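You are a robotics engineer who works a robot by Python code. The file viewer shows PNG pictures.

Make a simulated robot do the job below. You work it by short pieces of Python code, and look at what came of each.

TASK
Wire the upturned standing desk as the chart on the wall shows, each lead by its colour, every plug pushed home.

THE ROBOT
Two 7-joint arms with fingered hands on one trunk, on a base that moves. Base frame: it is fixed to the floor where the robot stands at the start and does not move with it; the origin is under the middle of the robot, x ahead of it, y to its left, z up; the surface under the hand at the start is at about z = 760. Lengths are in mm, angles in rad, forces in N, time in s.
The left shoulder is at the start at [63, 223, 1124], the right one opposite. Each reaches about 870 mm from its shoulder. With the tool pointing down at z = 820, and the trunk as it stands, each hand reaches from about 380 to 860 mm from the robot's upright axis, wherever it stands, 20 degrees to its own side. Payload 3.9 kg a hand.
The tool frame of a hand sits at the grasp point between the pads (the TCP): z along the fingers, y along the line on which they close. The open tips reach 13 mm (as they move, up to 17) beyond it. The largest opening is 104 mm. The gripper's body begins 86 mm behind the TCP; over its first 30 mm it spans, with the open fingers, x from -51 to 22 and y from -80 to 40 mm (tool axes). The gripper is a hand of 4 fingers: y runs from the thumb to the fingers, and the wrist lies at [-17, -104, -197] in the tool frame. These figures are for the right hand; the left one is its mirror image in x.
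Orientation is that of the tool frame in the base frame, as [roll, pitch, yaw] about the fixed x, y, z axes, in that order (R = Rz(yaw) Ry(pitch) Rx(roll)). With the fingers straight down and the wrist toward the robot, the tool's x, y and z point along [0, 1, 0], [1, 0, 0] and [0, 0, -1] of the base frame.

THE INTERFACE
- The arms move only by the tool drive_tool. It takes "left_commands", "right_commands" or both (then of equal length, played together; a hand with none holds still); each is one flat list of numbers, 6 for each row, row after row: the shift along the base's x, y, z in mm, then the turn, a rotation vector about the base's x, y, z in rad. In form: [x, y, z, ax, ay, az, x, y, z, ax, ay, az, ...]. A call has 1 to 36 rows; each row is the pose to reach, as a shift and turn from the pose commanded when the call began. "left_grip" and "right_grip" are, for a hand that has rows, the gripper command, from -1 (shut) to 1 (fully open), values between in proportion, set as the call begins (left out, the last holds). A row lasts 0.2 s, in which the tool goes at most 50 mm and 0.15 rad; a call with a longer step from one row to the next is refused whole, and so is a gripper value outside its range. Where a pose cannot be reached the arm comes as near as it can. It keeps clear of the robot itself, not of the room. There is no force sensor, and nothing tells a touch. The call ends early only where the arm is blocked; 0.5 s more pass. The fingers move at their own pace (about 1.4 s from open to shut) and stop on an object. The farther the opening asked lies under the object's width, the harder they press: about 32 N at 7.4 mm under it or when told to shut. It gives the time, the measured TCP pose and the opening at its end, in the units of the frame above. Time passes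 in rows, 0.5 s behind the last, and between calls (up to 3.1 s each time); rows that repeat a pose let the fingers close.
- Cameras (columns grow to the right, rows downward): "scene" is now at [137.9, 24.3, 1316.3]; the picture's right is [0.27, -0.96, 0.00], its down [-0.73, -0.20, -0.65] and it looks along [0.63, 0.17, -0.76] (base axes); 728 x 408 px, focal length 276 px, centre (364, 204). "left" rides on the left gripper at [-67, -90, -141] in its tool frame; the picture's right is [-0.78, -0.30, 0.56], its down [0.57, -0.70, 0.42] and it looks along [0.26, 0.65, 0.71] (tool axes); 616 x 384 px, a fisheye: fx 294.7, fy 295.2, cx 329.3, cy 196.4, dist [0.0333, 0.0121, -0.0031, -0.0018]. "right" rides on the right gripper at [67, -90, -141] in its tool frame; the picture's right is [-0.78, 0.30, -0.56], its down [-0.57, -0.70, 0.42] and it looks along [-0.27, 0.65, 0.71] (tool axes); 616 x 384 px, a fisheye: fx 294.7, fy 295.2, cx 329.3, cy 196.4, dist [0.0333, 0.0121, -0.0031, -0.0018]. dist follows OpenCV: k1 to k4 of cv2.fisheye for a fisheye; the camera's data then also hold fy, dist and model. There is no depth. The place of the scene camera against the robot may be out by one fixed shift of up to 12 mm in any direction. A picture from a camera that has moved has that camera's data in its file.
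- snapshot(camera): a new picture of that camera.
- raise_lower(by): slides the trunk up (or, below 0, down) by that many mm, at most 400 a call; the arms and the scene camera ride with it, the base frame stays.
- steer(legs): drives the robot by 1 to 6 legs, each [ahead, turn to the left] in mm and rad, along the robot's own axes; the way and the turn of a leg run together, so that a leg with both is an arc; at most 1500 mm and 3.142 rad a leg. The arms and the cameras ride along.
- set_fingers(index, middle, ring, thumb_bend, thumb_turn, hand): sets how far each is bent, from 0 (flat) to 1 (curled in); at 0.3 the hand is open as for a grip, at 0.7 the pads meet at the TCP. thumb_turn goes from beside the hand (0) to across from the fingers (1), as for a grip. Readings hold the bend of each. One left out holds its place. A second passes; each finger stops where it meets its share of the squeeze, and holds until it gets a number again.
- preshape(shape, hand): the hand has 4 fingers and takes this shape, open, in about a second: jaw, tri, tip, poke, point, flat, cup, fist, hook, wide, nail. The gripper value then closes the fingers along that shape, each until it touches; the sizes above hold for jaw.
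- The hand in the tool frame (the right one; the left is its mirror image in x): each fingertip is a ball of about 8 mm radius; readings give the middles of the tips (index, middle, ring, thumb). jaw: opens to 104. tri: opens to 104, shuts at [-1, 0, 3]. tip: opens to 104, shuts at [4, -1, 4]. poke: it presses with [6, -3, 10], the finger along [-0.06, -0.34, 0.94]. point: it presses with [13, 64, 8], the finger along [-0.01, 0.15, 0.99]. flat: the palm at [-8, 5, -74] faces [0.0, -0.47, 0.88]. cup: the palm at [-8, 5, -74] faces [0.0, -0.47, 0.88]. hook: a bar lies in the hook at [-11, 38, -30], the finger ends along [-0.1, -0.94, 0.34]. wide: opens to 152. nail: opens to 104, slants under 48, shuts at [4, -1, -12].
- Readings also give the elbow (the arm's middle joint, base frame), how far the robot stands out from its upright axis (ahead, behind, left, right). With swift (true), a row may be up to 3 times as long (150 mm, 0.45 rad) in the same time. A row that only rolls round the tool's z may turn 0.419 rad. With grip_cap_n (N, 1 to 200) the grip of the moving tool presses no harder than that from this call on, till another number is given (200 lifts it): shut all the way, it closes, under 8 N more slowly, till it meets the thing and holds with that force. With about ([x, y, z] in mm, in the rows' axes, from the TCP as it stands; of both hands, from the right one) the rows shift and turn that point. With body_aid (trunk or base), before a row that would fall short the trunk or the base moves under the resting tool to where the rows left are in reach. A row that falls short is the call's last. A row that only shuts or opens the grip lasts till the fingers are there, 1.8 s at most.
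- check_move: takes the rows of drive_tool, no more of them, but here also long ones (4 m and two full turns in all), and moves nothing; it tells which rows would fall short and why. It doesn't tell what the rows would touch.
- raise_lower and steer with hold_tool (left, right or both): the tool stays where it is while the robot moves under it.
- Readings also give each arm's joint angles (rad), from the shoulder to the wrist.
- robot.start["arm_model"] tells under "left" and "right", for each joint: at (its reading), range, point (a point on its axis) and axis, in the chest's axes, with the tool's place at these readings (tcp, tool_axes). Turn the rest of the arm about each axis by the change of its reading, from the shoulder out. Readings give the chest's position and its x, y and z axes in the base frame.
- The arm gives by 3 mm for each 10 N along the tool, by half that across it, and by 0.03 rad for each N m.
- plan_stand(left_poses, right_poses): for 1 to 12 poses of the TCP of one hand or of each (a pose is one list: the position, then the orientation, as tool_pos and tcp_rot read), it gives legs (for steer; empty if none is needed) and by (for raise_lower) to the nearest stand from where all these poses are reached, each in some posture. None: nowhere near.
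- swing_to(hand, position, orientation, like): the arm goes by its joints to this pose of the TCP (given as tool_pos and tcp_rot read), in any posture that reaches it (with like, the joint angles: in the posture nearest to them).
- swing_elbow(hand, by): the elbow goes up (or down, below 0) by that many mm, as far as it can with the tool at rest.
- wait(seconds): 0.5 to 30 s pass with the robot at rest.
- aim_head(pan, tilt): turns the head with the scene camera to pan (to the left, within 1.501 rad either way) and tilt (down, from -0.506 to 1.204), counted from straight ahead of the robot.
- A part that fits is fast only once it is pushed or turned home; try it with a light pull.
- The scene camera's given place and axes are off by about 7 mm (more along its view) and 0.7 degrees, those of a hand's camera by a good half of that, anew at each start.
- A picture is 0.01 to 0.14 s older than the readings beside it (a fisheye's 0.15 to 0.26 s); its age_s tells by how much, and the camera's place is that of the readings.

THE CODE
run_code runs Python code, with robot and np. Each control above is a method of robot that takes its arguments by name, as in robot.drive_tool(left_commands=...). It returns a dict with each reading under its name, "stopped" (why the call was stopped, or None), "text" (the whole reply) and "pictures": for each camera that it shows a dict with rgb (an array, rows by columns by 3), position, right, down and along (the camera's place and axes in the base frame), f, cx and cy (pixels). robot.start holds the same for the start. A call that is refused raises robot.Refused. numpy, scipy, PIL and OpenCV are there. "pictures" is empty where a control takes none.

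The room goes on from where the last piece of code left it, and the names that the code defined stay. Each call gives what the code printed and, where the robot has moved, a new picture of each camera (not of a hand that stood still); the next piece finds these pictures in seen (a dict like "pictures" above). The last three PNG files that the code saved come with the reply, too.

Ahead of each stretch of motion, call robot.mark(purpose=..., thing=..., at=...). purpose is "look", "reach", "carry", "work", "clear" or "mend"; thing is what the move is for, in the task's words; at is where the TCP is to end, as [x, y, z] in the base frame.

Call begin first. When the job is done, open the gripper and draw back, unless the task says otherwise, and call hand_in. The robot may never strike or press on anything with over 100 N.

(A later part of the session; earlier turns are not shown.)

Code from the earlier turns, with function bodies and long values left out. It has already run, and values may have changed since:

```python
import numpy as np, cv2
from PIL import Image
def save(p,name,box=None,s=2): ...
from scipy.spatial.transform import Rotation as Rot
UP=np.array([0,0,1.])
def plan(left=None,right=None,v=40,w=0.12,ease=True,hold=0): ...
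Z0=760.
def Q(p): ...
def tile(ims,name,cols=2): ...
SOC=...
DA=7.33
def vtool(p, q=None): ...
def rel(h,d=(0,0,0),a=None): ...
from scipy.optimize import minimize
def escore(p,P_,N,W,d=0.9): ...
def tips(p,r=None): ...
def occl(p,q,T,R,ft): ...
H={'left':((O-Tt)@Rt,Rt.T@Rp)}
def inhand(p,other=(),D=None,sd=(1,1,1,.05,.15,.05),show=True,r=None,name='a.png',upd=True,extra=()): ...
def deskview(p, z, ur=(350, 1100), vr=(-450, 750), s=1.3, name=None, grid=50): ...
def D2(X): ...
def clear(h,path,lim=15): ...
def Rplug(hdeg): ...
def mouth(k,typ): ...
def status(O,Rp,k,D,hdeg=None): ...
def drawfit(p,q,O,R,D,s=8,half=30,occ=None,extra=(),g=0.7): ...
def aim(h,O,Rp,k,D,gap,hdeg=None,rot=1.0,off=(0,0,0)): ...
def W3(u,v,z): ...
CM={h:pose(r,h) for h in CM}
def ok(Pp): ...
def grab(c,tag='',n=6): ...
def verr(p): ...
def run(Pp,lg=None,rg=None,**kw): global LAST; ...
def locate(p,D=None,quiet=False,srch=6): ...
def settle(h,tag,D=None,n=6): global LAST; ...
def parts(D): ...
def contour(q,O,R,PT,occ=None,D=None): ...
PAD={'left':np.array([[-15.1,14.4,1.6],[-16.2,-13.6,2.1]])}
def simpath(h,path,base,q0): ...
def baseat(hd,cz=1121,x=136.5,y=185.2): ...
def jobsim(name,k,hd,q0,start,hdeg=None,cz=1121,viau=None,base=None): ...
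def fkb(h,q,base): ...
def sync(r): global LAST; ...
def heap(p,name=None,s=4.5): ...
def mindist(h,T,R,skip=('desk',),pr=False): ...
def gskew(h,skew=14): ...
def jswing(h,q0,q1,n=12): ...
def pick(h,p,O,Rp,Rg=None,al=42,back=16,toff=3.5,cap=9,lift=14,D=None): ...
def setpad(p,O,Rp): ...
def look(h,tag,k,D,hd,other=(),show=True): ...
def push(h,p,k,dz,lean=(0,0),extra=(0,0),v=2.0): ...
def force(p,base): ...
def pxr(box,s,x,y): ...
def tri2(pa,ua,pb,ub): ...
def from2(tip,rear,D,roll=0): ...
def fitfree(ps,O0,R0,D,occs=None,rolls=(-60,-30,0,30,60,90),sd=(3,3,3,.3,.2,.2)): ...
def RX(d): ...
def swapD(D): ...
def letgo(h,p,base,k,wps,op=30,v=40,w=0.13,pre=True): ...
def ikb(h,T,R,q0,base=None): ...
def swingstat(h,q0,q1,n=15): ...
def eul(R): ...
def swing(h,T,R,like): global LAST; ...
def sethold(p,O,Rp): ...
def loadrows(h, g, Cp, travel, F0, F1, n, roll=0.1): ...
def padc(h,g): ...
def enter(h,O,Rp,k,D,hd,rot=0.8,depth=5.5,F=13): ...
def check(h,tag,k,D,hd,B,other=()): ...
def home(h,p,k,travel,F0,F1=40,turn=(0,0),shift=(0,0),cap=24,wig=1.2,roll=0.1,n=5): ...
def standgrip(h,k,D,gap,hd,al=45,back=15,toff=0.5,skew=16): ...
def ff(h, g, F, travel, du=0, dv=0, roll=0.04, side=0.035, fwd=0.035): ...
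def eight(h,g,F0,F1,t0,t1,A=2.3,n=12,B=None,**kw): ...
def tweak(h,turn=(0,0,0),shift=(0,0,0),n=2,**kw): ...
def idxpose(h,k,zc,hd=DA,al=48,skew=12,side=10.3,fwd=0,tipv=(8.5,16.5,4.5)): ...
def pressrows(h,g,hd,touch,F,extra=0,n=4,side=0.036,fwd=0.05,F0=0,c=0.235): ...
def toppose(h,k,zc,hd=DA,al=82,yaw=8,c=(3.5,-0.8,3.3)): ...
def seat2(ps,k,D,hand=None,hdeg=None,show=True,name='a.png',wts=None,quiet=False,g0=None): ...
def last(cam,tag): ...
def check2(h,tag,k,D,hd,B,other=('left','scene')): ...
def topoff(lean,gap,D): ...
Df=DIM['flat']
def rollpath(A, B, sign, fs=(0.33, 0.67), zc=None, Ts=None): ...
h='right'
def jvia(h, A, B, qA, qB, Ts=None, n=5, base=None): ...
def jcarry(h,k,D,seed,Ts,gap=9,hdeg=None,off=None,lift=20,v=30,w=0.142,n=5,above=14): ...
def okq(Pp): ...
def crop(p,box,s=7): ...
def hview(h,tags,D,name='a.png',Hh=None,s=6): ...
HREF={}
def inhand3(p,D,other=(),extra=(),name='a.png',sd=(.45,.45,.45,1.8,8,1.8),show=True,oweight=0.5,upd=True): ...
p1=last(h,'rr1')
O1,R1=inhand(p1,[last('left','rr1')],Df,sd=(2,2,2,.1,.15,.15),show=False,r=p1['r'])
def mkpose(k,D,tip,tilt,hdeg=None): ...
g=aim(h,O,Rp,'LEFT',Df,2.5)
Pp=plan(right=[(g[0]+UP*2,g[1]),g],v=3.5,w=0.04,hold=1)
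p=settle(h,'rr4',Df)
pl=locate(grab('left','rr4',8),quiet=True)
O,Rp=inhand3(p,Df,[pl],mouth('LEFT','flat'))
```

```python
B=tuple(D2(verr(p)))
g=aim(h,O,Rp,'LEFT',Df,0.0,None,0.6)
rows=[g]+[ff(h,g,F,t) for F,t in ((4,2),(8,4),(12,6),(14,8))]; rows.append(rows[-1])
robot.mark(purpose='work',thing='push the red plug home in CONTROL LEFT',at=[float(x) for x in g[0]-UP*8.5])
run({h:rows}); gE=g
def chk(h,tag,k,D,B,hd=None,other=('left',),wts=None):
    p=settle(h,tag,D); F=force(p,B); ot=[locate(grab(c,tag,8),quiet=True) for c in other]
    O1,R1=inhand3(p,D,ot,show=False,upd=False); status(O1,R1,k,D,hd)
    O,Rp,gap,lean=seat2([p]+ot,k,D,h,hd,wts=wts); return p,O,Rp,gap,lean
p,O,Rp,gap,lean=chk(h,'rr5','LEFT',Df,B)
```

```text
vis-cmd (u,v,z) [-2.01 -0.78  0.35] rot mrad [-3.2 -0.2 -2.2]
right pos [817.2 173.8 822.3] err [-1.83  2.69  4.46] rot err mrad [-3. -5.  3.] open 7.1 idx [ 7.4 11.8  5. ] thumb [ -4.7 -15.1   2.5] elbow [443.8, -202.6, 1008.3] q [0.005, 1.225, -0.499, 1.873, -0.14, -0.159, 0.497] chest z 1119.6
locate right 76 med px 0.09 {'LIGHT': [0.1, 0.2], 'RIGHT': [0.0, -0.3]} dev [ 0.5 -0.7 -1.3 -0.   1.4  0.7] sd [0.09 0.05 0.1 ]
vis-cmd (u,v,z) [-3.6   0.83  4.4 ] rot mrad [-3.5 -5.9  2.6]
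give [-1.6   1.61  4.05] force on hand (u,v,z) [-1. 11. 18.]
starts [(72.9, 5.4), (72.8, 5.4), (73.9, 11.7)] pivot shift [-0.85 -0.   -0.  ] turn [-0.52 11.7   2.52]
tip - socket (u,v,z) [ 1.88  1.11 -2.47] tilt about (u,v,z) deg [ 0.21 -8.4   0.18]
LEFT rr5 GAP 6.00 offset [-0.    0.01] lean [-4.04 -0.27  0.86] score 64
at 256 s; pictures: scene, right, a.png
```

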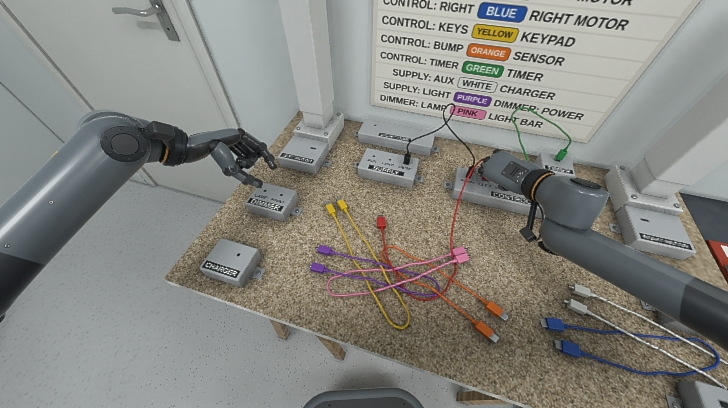

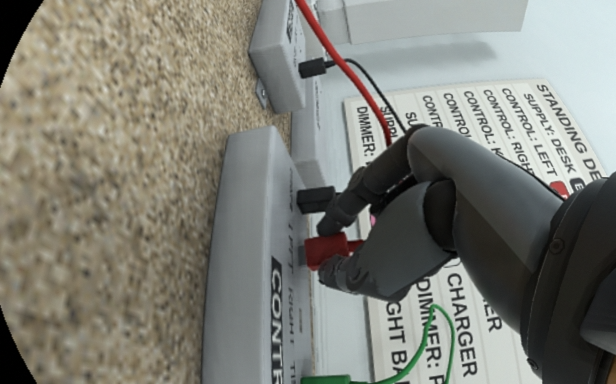

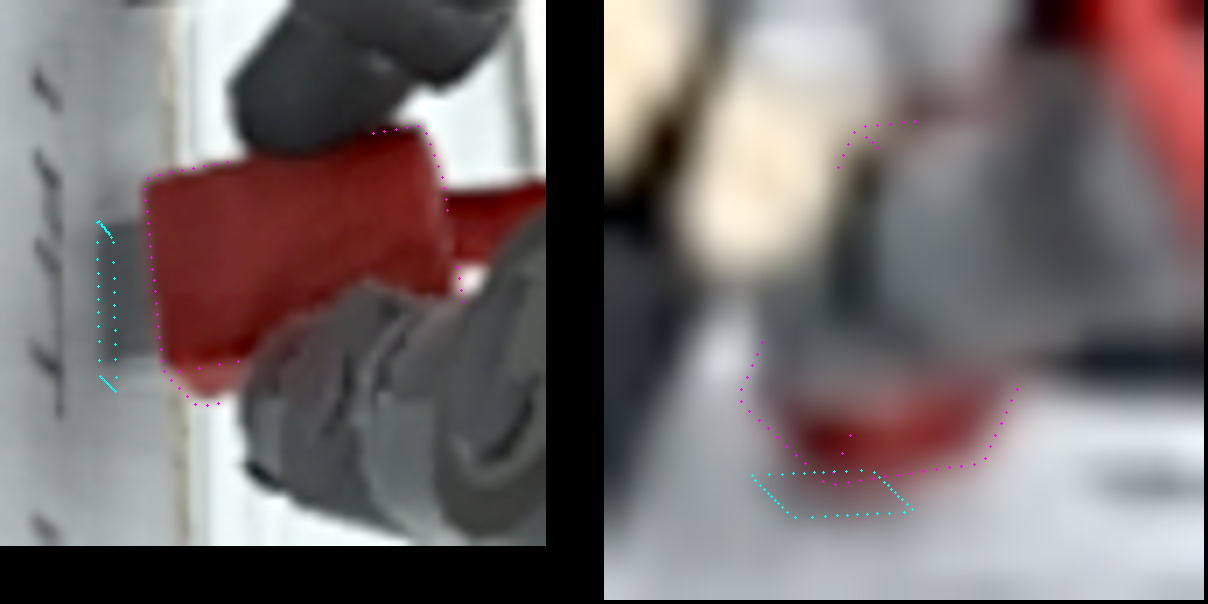

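```python
f2=lambda F,t: ff(h,gE,F,t,side=0.1,fwd=0.06)
rows=[f2(15,7),f2(15,8.5),f2(16,10.5),f2(19,12.5),f2(24,15)]; rows.append(rows[-1]); run({h:rows})
p,O,Rp,gap,lean=chk(h,'rr6','LEFT',Df,B)
```

```text
right pos [818.1 172.9 818. ] err [-1.56  3.87  7.16] rot err mrad [ 8. -6.  7.] open 7.4 idx [ 7.4 12.9  5. ] thumb [ -5.4 -12.6   1.6] elbow [438.5, -202.0, 1000.0] q [-0.012, 1.196, -0.48, 1.857, -0.152, -0.134, 0.489] chest z 1119.0
locate right 74 med px 0.1 {'RIGHT': [-0.1, -0.0]} dev [-0.3 -0.2 -2.8  1.2 -2.7 -3.4] sd [0.08 0.05 0.1 ]
vis-cmd (u,v,z) [-4.18  2.86  7.89] rot mrad [ 5.9 -9.5  3.2]
give [-2.18  3.64  7.54] force on hand (u,v,z) [ 1. 25. 35.]
starts [(62.8, 19.2), (57.1, 4.4), (62.6, 17.7)] pivot shift [-1.04 -0.12  0.14] turn [-0.15 19.17 -0.17]
tip - socket (u,v,z) [ 4.46  2.45 -4.33] tilt about (u,v,z) deg [  3.78 -16.17  -0.52]
LEFT rr6 GAP 4.60 offset [ 0.01 -0.02] lean [-6.88 -1.26  1.65] score 64
at 257 s; pictures: scene, right, a.png
```

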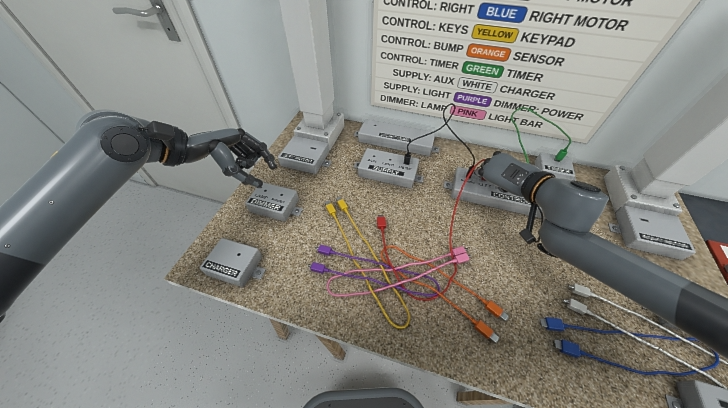

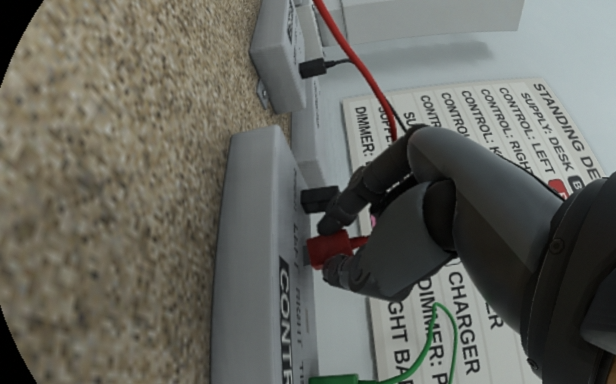

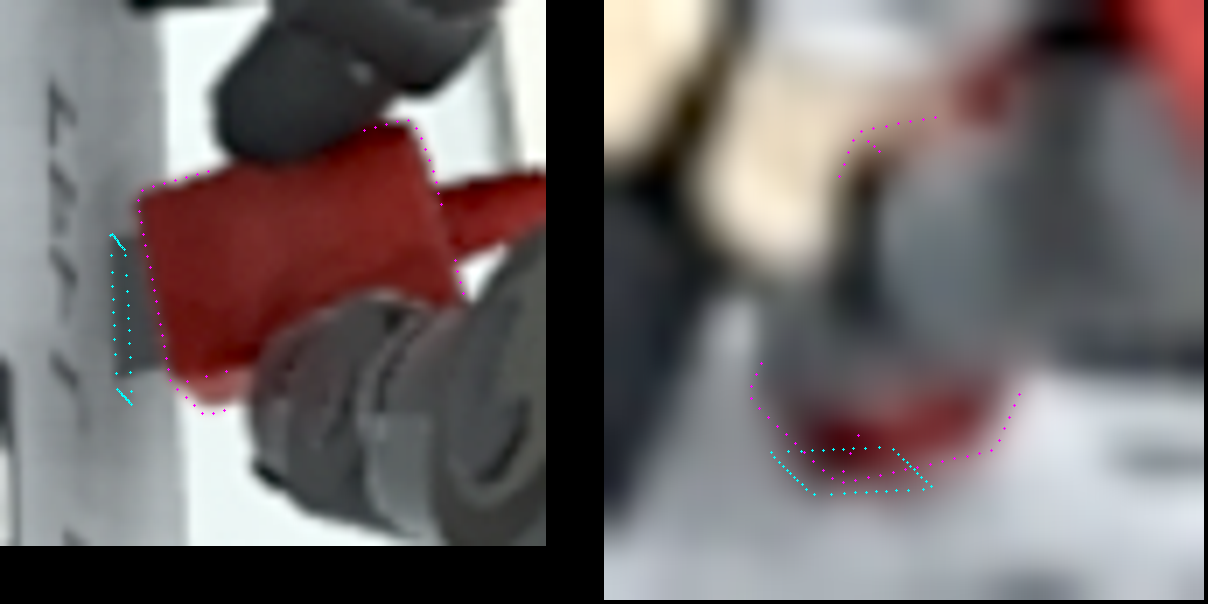

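```python
def rollat(h,p,k,deg,dz=0,sh=(0,0),depth=2,g=None):
    T,R=vtool(p); Tc,Rc=CM[h]; C=Tc+(SOC[k]-UP*depth-T); dR=Rot.from_rotvec(np.radians(W3(deg[0],deg[1],0))).as_matrix()
    return C+dR@(Tc-C)+W3(sh[0],sh[1],dz),dR@Rc
rows=[rollat(h,p,'LEFT',d,dz) for d,dz in (((2,0),2.0),((4.5,0.3),3.0),((6,0.5),2.0),((6,0.5),0.3),((6,0.5),-1.5),((6,0.5),-1.5))]
clear(h,rows,10); run({h:rows})
p,O,Rp,gap,lean=chk(h,'rr7','LEFT',Df,B)
```

```text
clear right [(-2.6, ('idxDIP', 'plug POWER'), 0), (-1.9, ('thIP', 'CONTROL'), 4), (8.5, ('idxPIP', 'plug POWER'), 5)]
right pos [817.7 170.4 818.5] err [-2.45  3.67  9.09] rot err mrad [ 7. -5.  2.] open 7.4 idx [ 7.4 12.9  5. ] thumb [ -7.  -13.4   2.5] elbow [424.4, -199.6, 982.6] q [-0.066, 1.119, -0.403, 1.826, -0.145, -0.051, 0.49] chest z 1119.0
locate right 80 med px 0.09 {} dev [ 0.9 -1.4 -0.6  0.3 -0.7  0.3] sd [0.1  0.05 0.1 ]
vis-cmd (u,v,z) [-4.47  3.02  8.73] rot mrad [ 6.7 -3.9  3.1]
give [-2.46  3.8   8.38] force on hand (u,v,z) [ 0. 28. 39.]
starts [(56.5, 4.6), (56.1, 4.7), (63.7, 20.5)] pivot shift [-1.15 -0.08  0.03] turn [-0.51 20.48 -0.1 ]
tip - socket (u,v,z) [ 4.59  2.8  -4.47] tilt about (u,v,z) deg [  9.71 -16.64  -1.11]
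LEFT rr7 GAP 4.19 offset [-0.02  0.04] lean [-0.78 -1.51  3.06] score 63
at 258 s; pictures: scene, right, a.png
```

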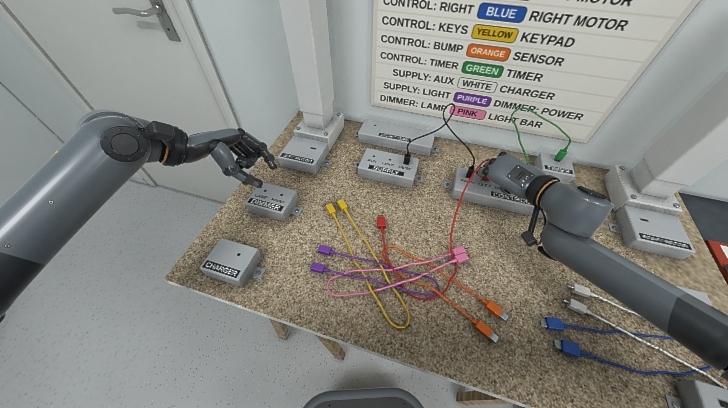

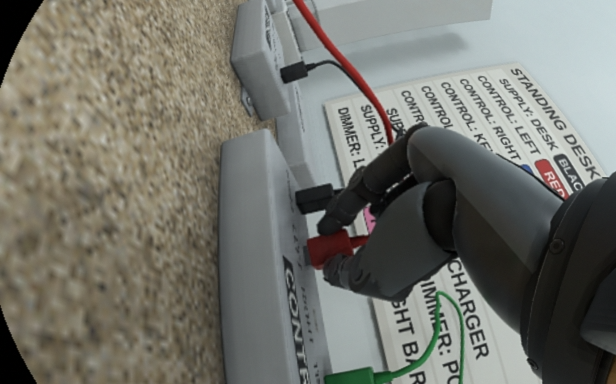

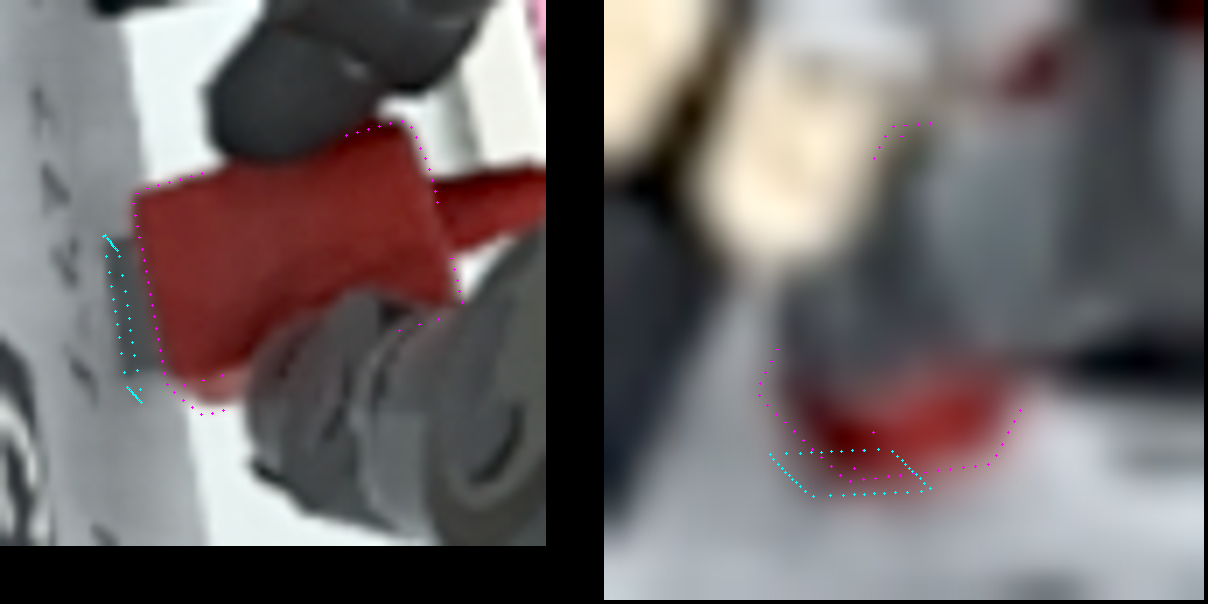

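```python
for t in ('rr4','rr5','rr6','rr7'):
    x=last(h,t); tt=tips(x,x['r']); print(t,[(D2(q)-D2(SOC['LEFT'])).round(1) for q in tt[::3]])
pl=locate(grab('left','rr7b',12),quiet=True); ps=locate(grab('scene','rr7b',12),quiet=True)
O,Rp,gap,lean=seat2([p,pl,ps],'LEFT',Df,h,DA,wts=[1,1,1])
O_,Rp_,gap_,lean_=seat2([p],'LEFT',Df,h,DA,wts=[1],show=False)
save(p,'b.png',(270,190,390,310),8)
```

```text
rr4 [array([-3.8, 14.5, 23.9]), array([ -5.8, -16.7,  23.9])]
rr5 [array([-5. , 15.4, 19.2]), array([ -5.9, -14.2,  20.5])]
rr6 [array([-4.9, 16.3, 16.3]), array([ -5.7, -12.3,  18.6])]
rr7 [array([-5. , 14.5, 17.3]), array([ -4.3, -15.6,  16.5])]
LEFT rr7 GAP 4.14 offset [-0.02  0.01] lean [-1.29 -2.24  1.44] score 55
LEFT rr7 GAP 4.15 offset [-0.02  0.09] lean [-1.16 -0.37  4.14] score 66
at 258 s; pictures: a.png, b.png
```

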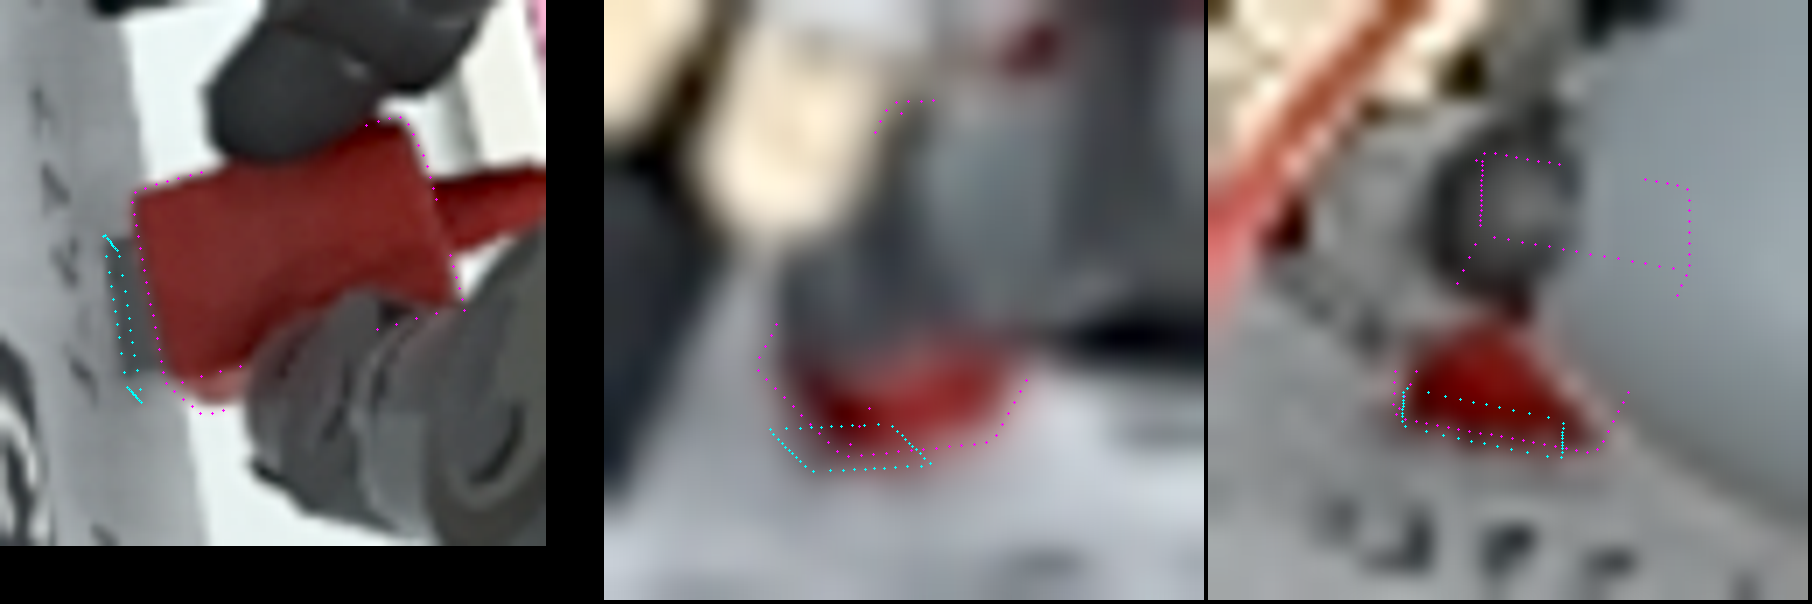

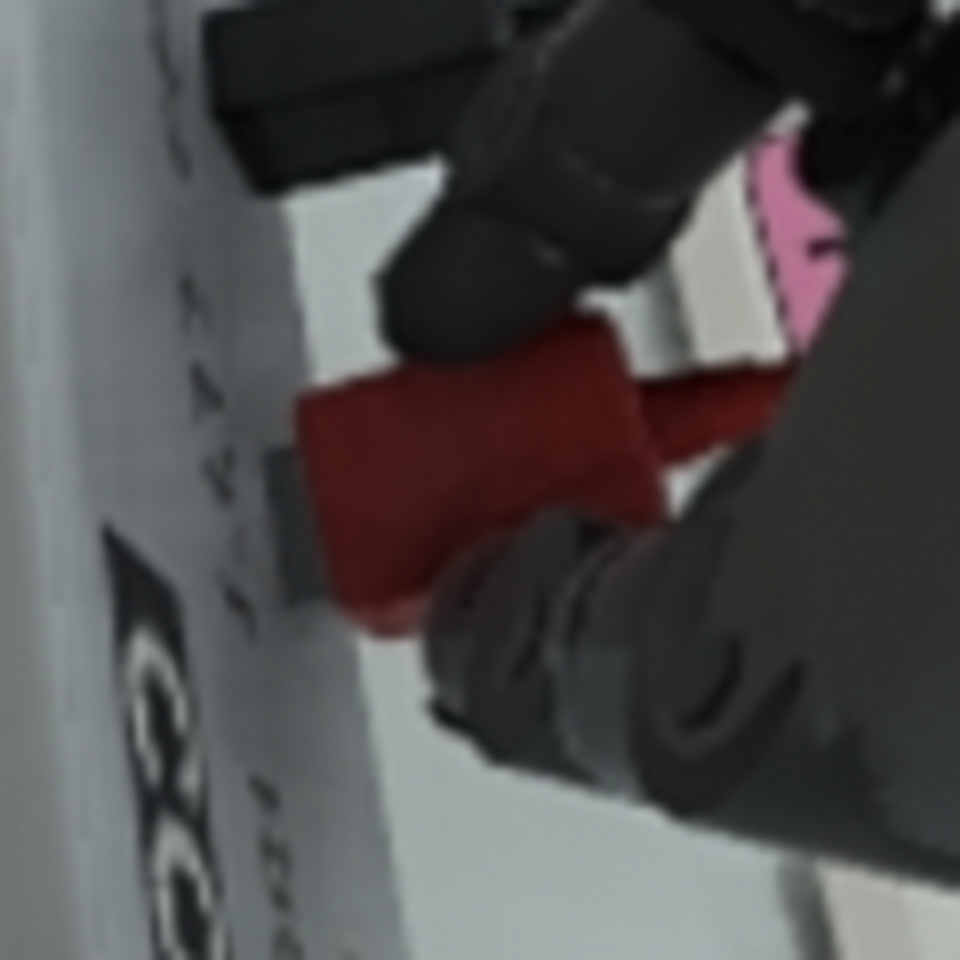

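```python
rows=[rel(h,W3(du,0,dz)) for du,dz in ((0.7,0.8),(1.4,0.8),(1.9,0.3),(1.9,0.3))]; run({h:rows})
def chk(h,tag,k,D,B,hd=None,other=('left','scene'),wts=None):
    p=settle(h,tag,D); F=force(p,B); ot=[locate(grab(c,tag,8),quiet=True) for c in other]
    print('pads',[(D2(q)-D2(SOC[k])).round(1) for q in tips(p,p['r'])[::3]])
    O,Rp,gap,lean=seat2([p]+ot,k,D,h,hd,wts=wts); return p,O,Rp,gap,lean
p,O,Rp,gap,lean=chk(h,'rr8','LEFT',Df,B)
```

```text
right pos [819.8 170.8 818. ] err [-2.24  3.83  8.29] rot err mrad [ 6. -4.  2.] open 7.4 idx [ 7.4 12.9  5. ] thumb [ -7.  -13.4   2.5] elbow [427.9, -200.0, 983.0] q [-0.059, 1.122, -0.408, 1.82, -0.141, -0.049, 0.492] chest z 1119.0
locate right 79 med px 0.09 {'RIGHT': [-0.1, -0.2]} dev [-0.7 -2.4 -1.5 -0.  -0.7  1.2] sd [0.08 0.04 0.1 ]
vis-cmd (u,v,z) [-5.22  2.99  8.33] rot mrad [ 7.1 -4.3  3.1]
give [-3.21  3.77  7.99] force on hand (u,v,z) [-4. 28. 36.]
pads [array([-3.9, 14.5, 17.2]), array([ -3.2, -15.6,  16.4])]
LEFT rr8 GAP 4.05 offset [0.01 0.01] lean [-0.48  0.27  2.58] score 59
at 259 s; pictures: scene, a.png
```

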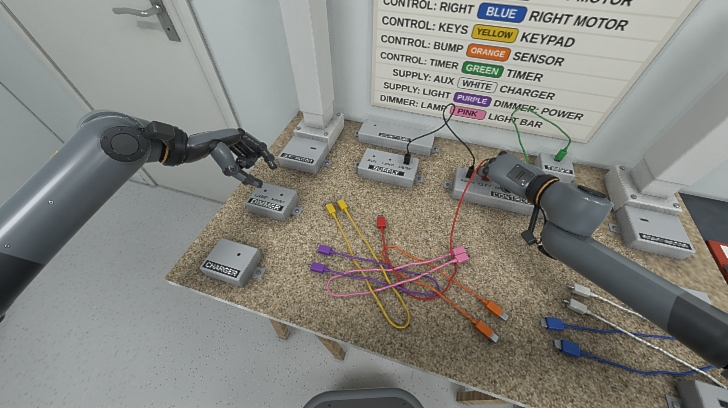

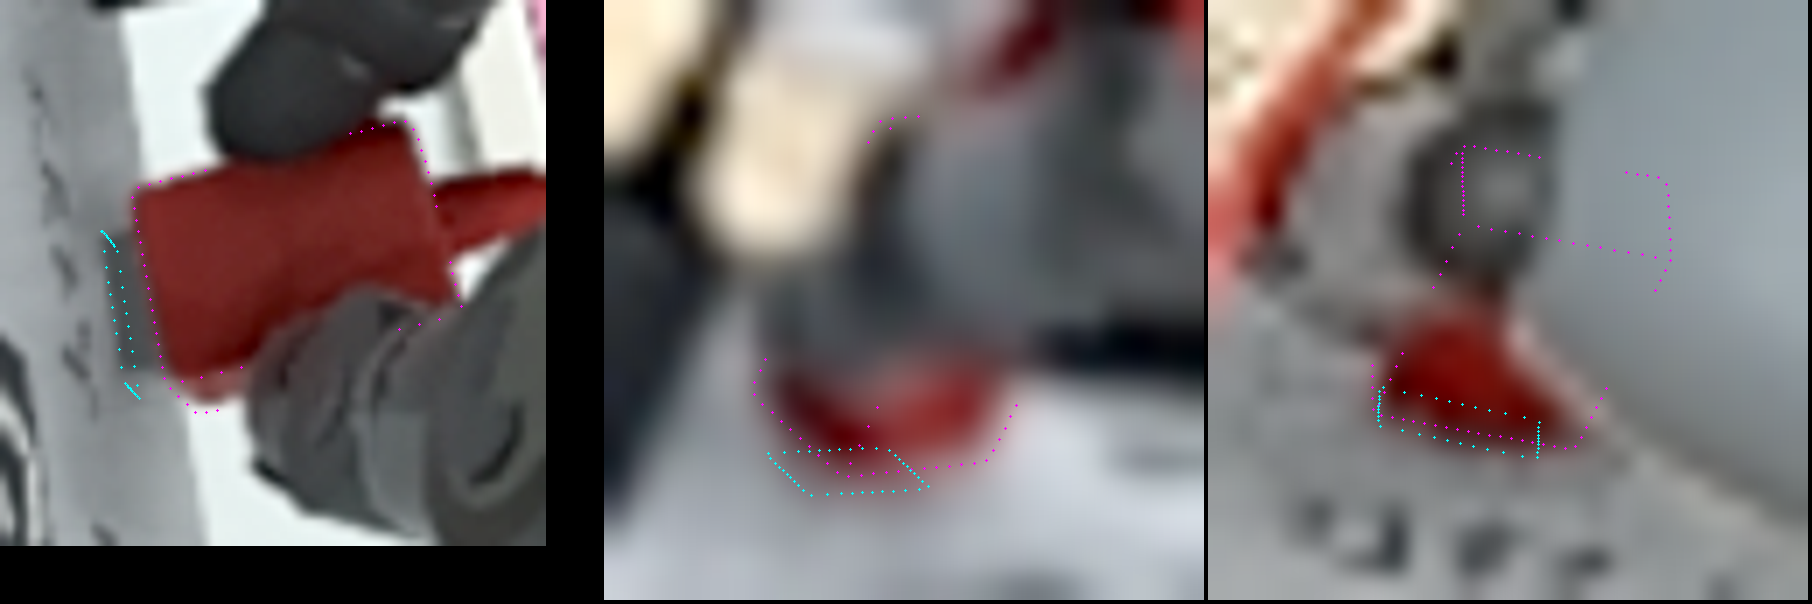

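```python
def rowat(h,turn,shift,g=None):
    T,R=g or CM[h]; Cp=padc(h,(T,R)); dR=Rot.from_rotvec(np.radians(W3(*turn))).as_matrix(); return Cp+dR@(T-Cp)+W3(*shift),dR@R
rows=[rowat(h,t,s) for t,s in (((0.5,0,-1.5),(-0.6,0.8,2.5)),((1.5,0,-3.5),(-1.2,1.8,4.5)),((2.5,0,-3.5),(-0.8,1.6,2.5)),((3,0,-3.5),(-0.3,1.3,0.3)),((3,0,-3.5),(0,1.2,-1)),((3,0,-3.5),(0,1.2,-1)))]
clear(h,rows,10); run({h:rows})
p,O,Rp,gap,lean=chk(h,'rr9','LEFT',Df,B)
```

```text
clear right [(-3.8, ('thIP', 'CONTROL'), 4), (-2.1, ('idxDIP', 'plug POWER'), 1), (5.1, ('idxPIP', 'plug POWER'), 5)]
right pos [819.7 170.3 815. ] err [-2.16  2.46  6.35] rot err mrad [ 4. -5.  3.] open 7.4 idx [ 7.4 12.9  5. ] thumb [ -7.  -13.4   2.5] elbow [413.6, -190.9, 961.5] q [-0.096, 1.03, -0.354, 1.826, -0.169, -0.082, 0.485] chest z 1119.0
locate right 73 med px 0.1 {} dev [-0.6 -1.9 -1.7 -1.  -3.4  4.4] sd [0.11 0.05 0.11]
vis-cmd (u,v,z) [-4.38  1.66  7.69] rot mrad [ 3.2 -5.8  8.4]
give [-2.38  2.44  7.34] force on hand (u,v,z) [-0. 19. 34.]
pads [array([-2.3, 14. , 16.3]), array([ -3.2, -16. ,  14. ])]
LEFT rr9 GAP 2.44 offset [-0.   -0.04] lean [1.67 2.04 0.91] score 60
at 261 s; pictures: scene, right, a.png
```

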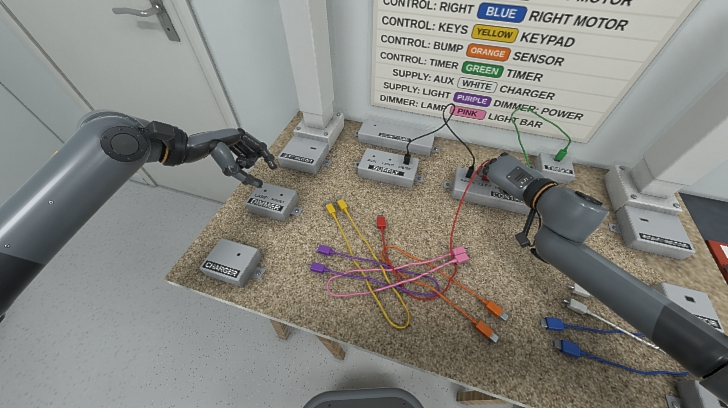

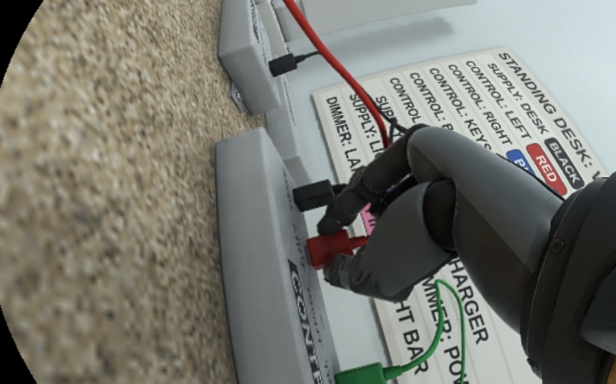

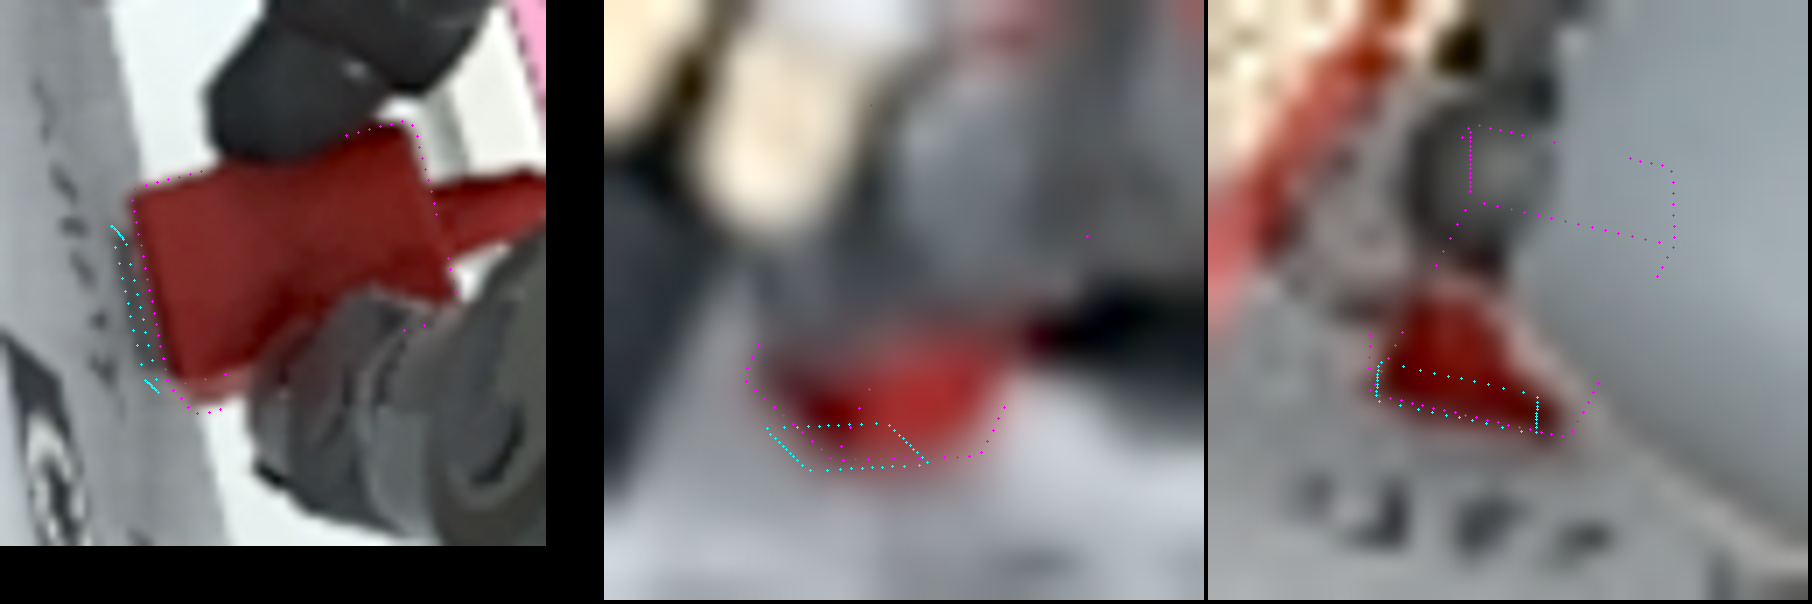

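```python
rows=[rowat(h,t,s) for t,s in (((-0.5,0,-0.5),(-1.6,0.8,2.0)),((-1.2,0,-0.7),(-2.0,1.2,2.0)),((-1.2,0,-0.7),(-1.6,0.9,0.3)),((-1.2,0,-0.7),(-1.3,0.7,-1.4)),((-1.2,0,-0.7),(-1.3,0.7,-1.4)))]
run({h:rows})
p,O,Rp,gap,lean=chk(h,'rr10','LEFT',Df,B)
```

```text
right pos [817.9 170.2 814.7] err [-2.55  1.72  7.42] rot err mrad [ 4. -8.  9.] open 7.4 idx [ 7.4 12.9  5. ] thumb [ -7.  -13.4   2.5] elbow [414.9, -189.0, 959.3] q [-0.093, 1.031, -0.365, 1.834, -0.18, -0.115, 0.48] chest z 1118.9
locate right 70 med px 0.09 {} dev [ 0.  -0.9 -2.1  0.4 -0.6  0.5] sd [0.11 0.05 0.1 ]
vis-cmd (u,v,z) [-4.5   1.81  7.25] rot mrad [ 2.2 -7.8  6.8]
give [-2.5   2.59  6.9 ] force on hand (u,v,z) [-2. 19. 31.]
pads [array([-3.5, 14.9, 14.1]), array([ -4.8, -15.1,  12.5])]
LEFT rr10 GAP 0.63 offset [-0.01 -0.02] lean [-1.37  1.83  1.67] score 60
at 262 s; pictures: scene, a.png
```

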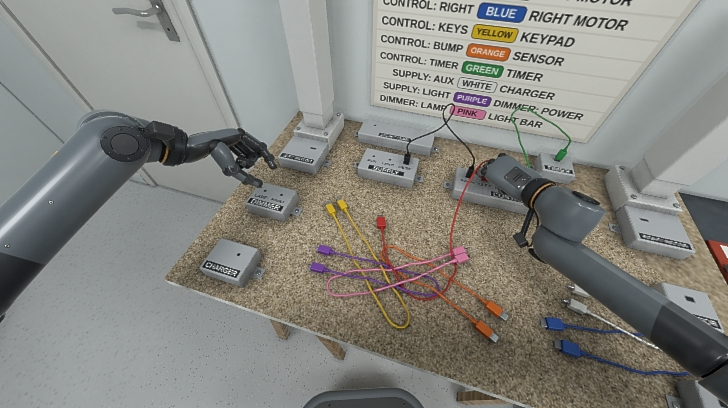

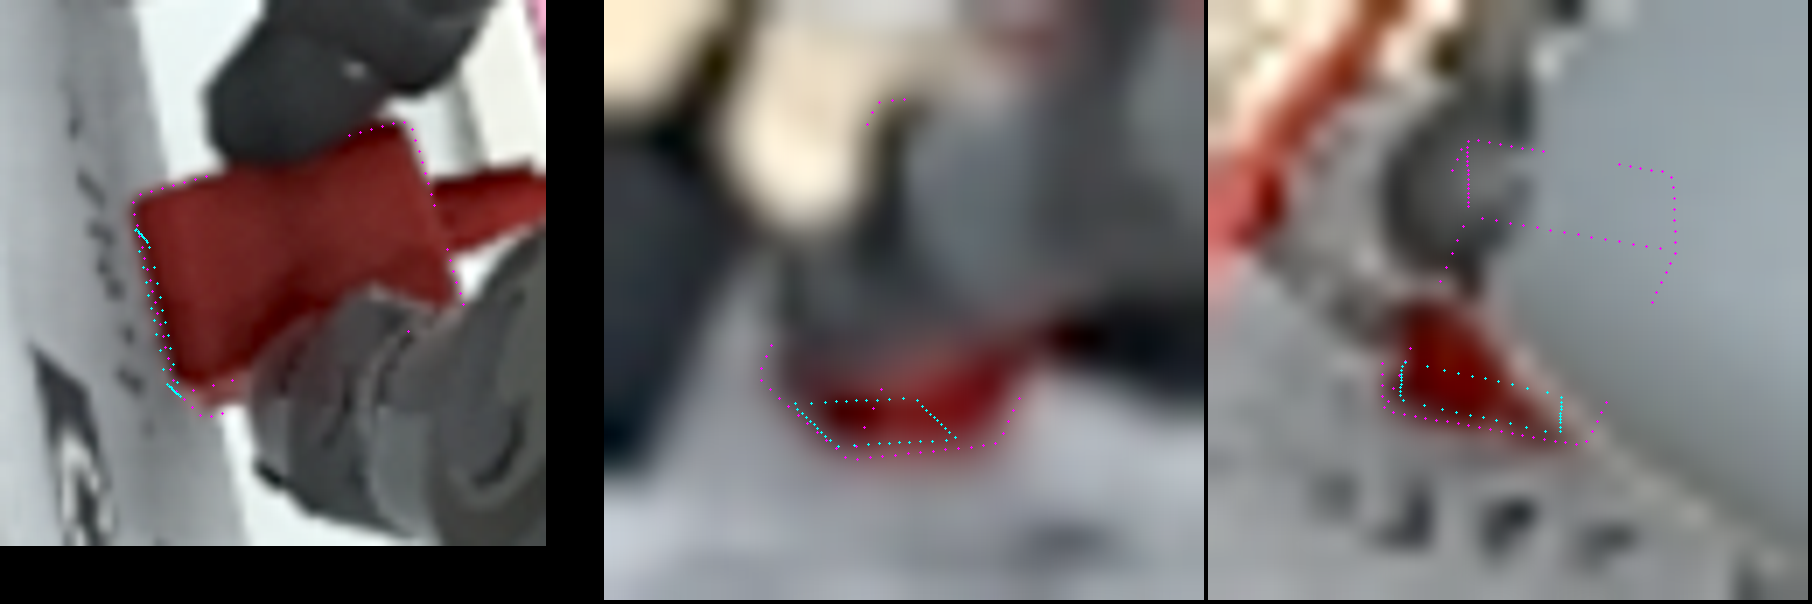

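```python
rows=[rowat(h,t,s) for t,s in (((0.3,0,-0.5),(-0.6,-0.3,0.3)),((0.5,0,-0.7),(-0.5,-0.7,-1.4)),((0.5,0,-0.7),(-0.5,-0.7,-1.4)))]
run({h:rows})
p,O,Rp,gap,lean=chk(h,'rr11','LEFT',Df,B)
ps=last('scene','rr11'); pl=last('left','rr11'); deskview(ps,Z0+3,(370,740),(0,460),3.2,'b.png',50); save(pl,'c.png',(380,180,616,384),5)
```

```text
right pos [817.4 169.9 814.3] err [-2.63  2.23  8.43] rot err mrad [ 4. -8.  5.] open 7.4 idx [ 7.4 12.9  5. ] thumb [ -7.  -13.4   2.5] elbow [413.3, -188.5, 954.9] q [-0.099, 1.014, -0.354, 1.838, -0.185, -0.122, 0.48] chest z 1118.9
locate right 71 med px 0.1 {} dev [ 0.7 -1.8 -2.4  0.7 -0.7  0.8] sd [0.1  0.05 0.1 ]
vis-cmd (u,v,z) [-4.04  2.22  8.21] rot mrad [ 4.  -5.3  6.6]
give [-2.03  3.    7.87] force on hand (u,v,z) [ 2. 22. 37.]
pads [array([-3.3, 14.5, 13.8]), array([ -5.1, -15.5,  11.9])]
LEFT rr11 GAP 0.51 offset [ 0.02 -0.05] lean [-0.15  0.21  1.59] score 60
at 262 s; pictures: scene, a.png, b.png, c.png
```

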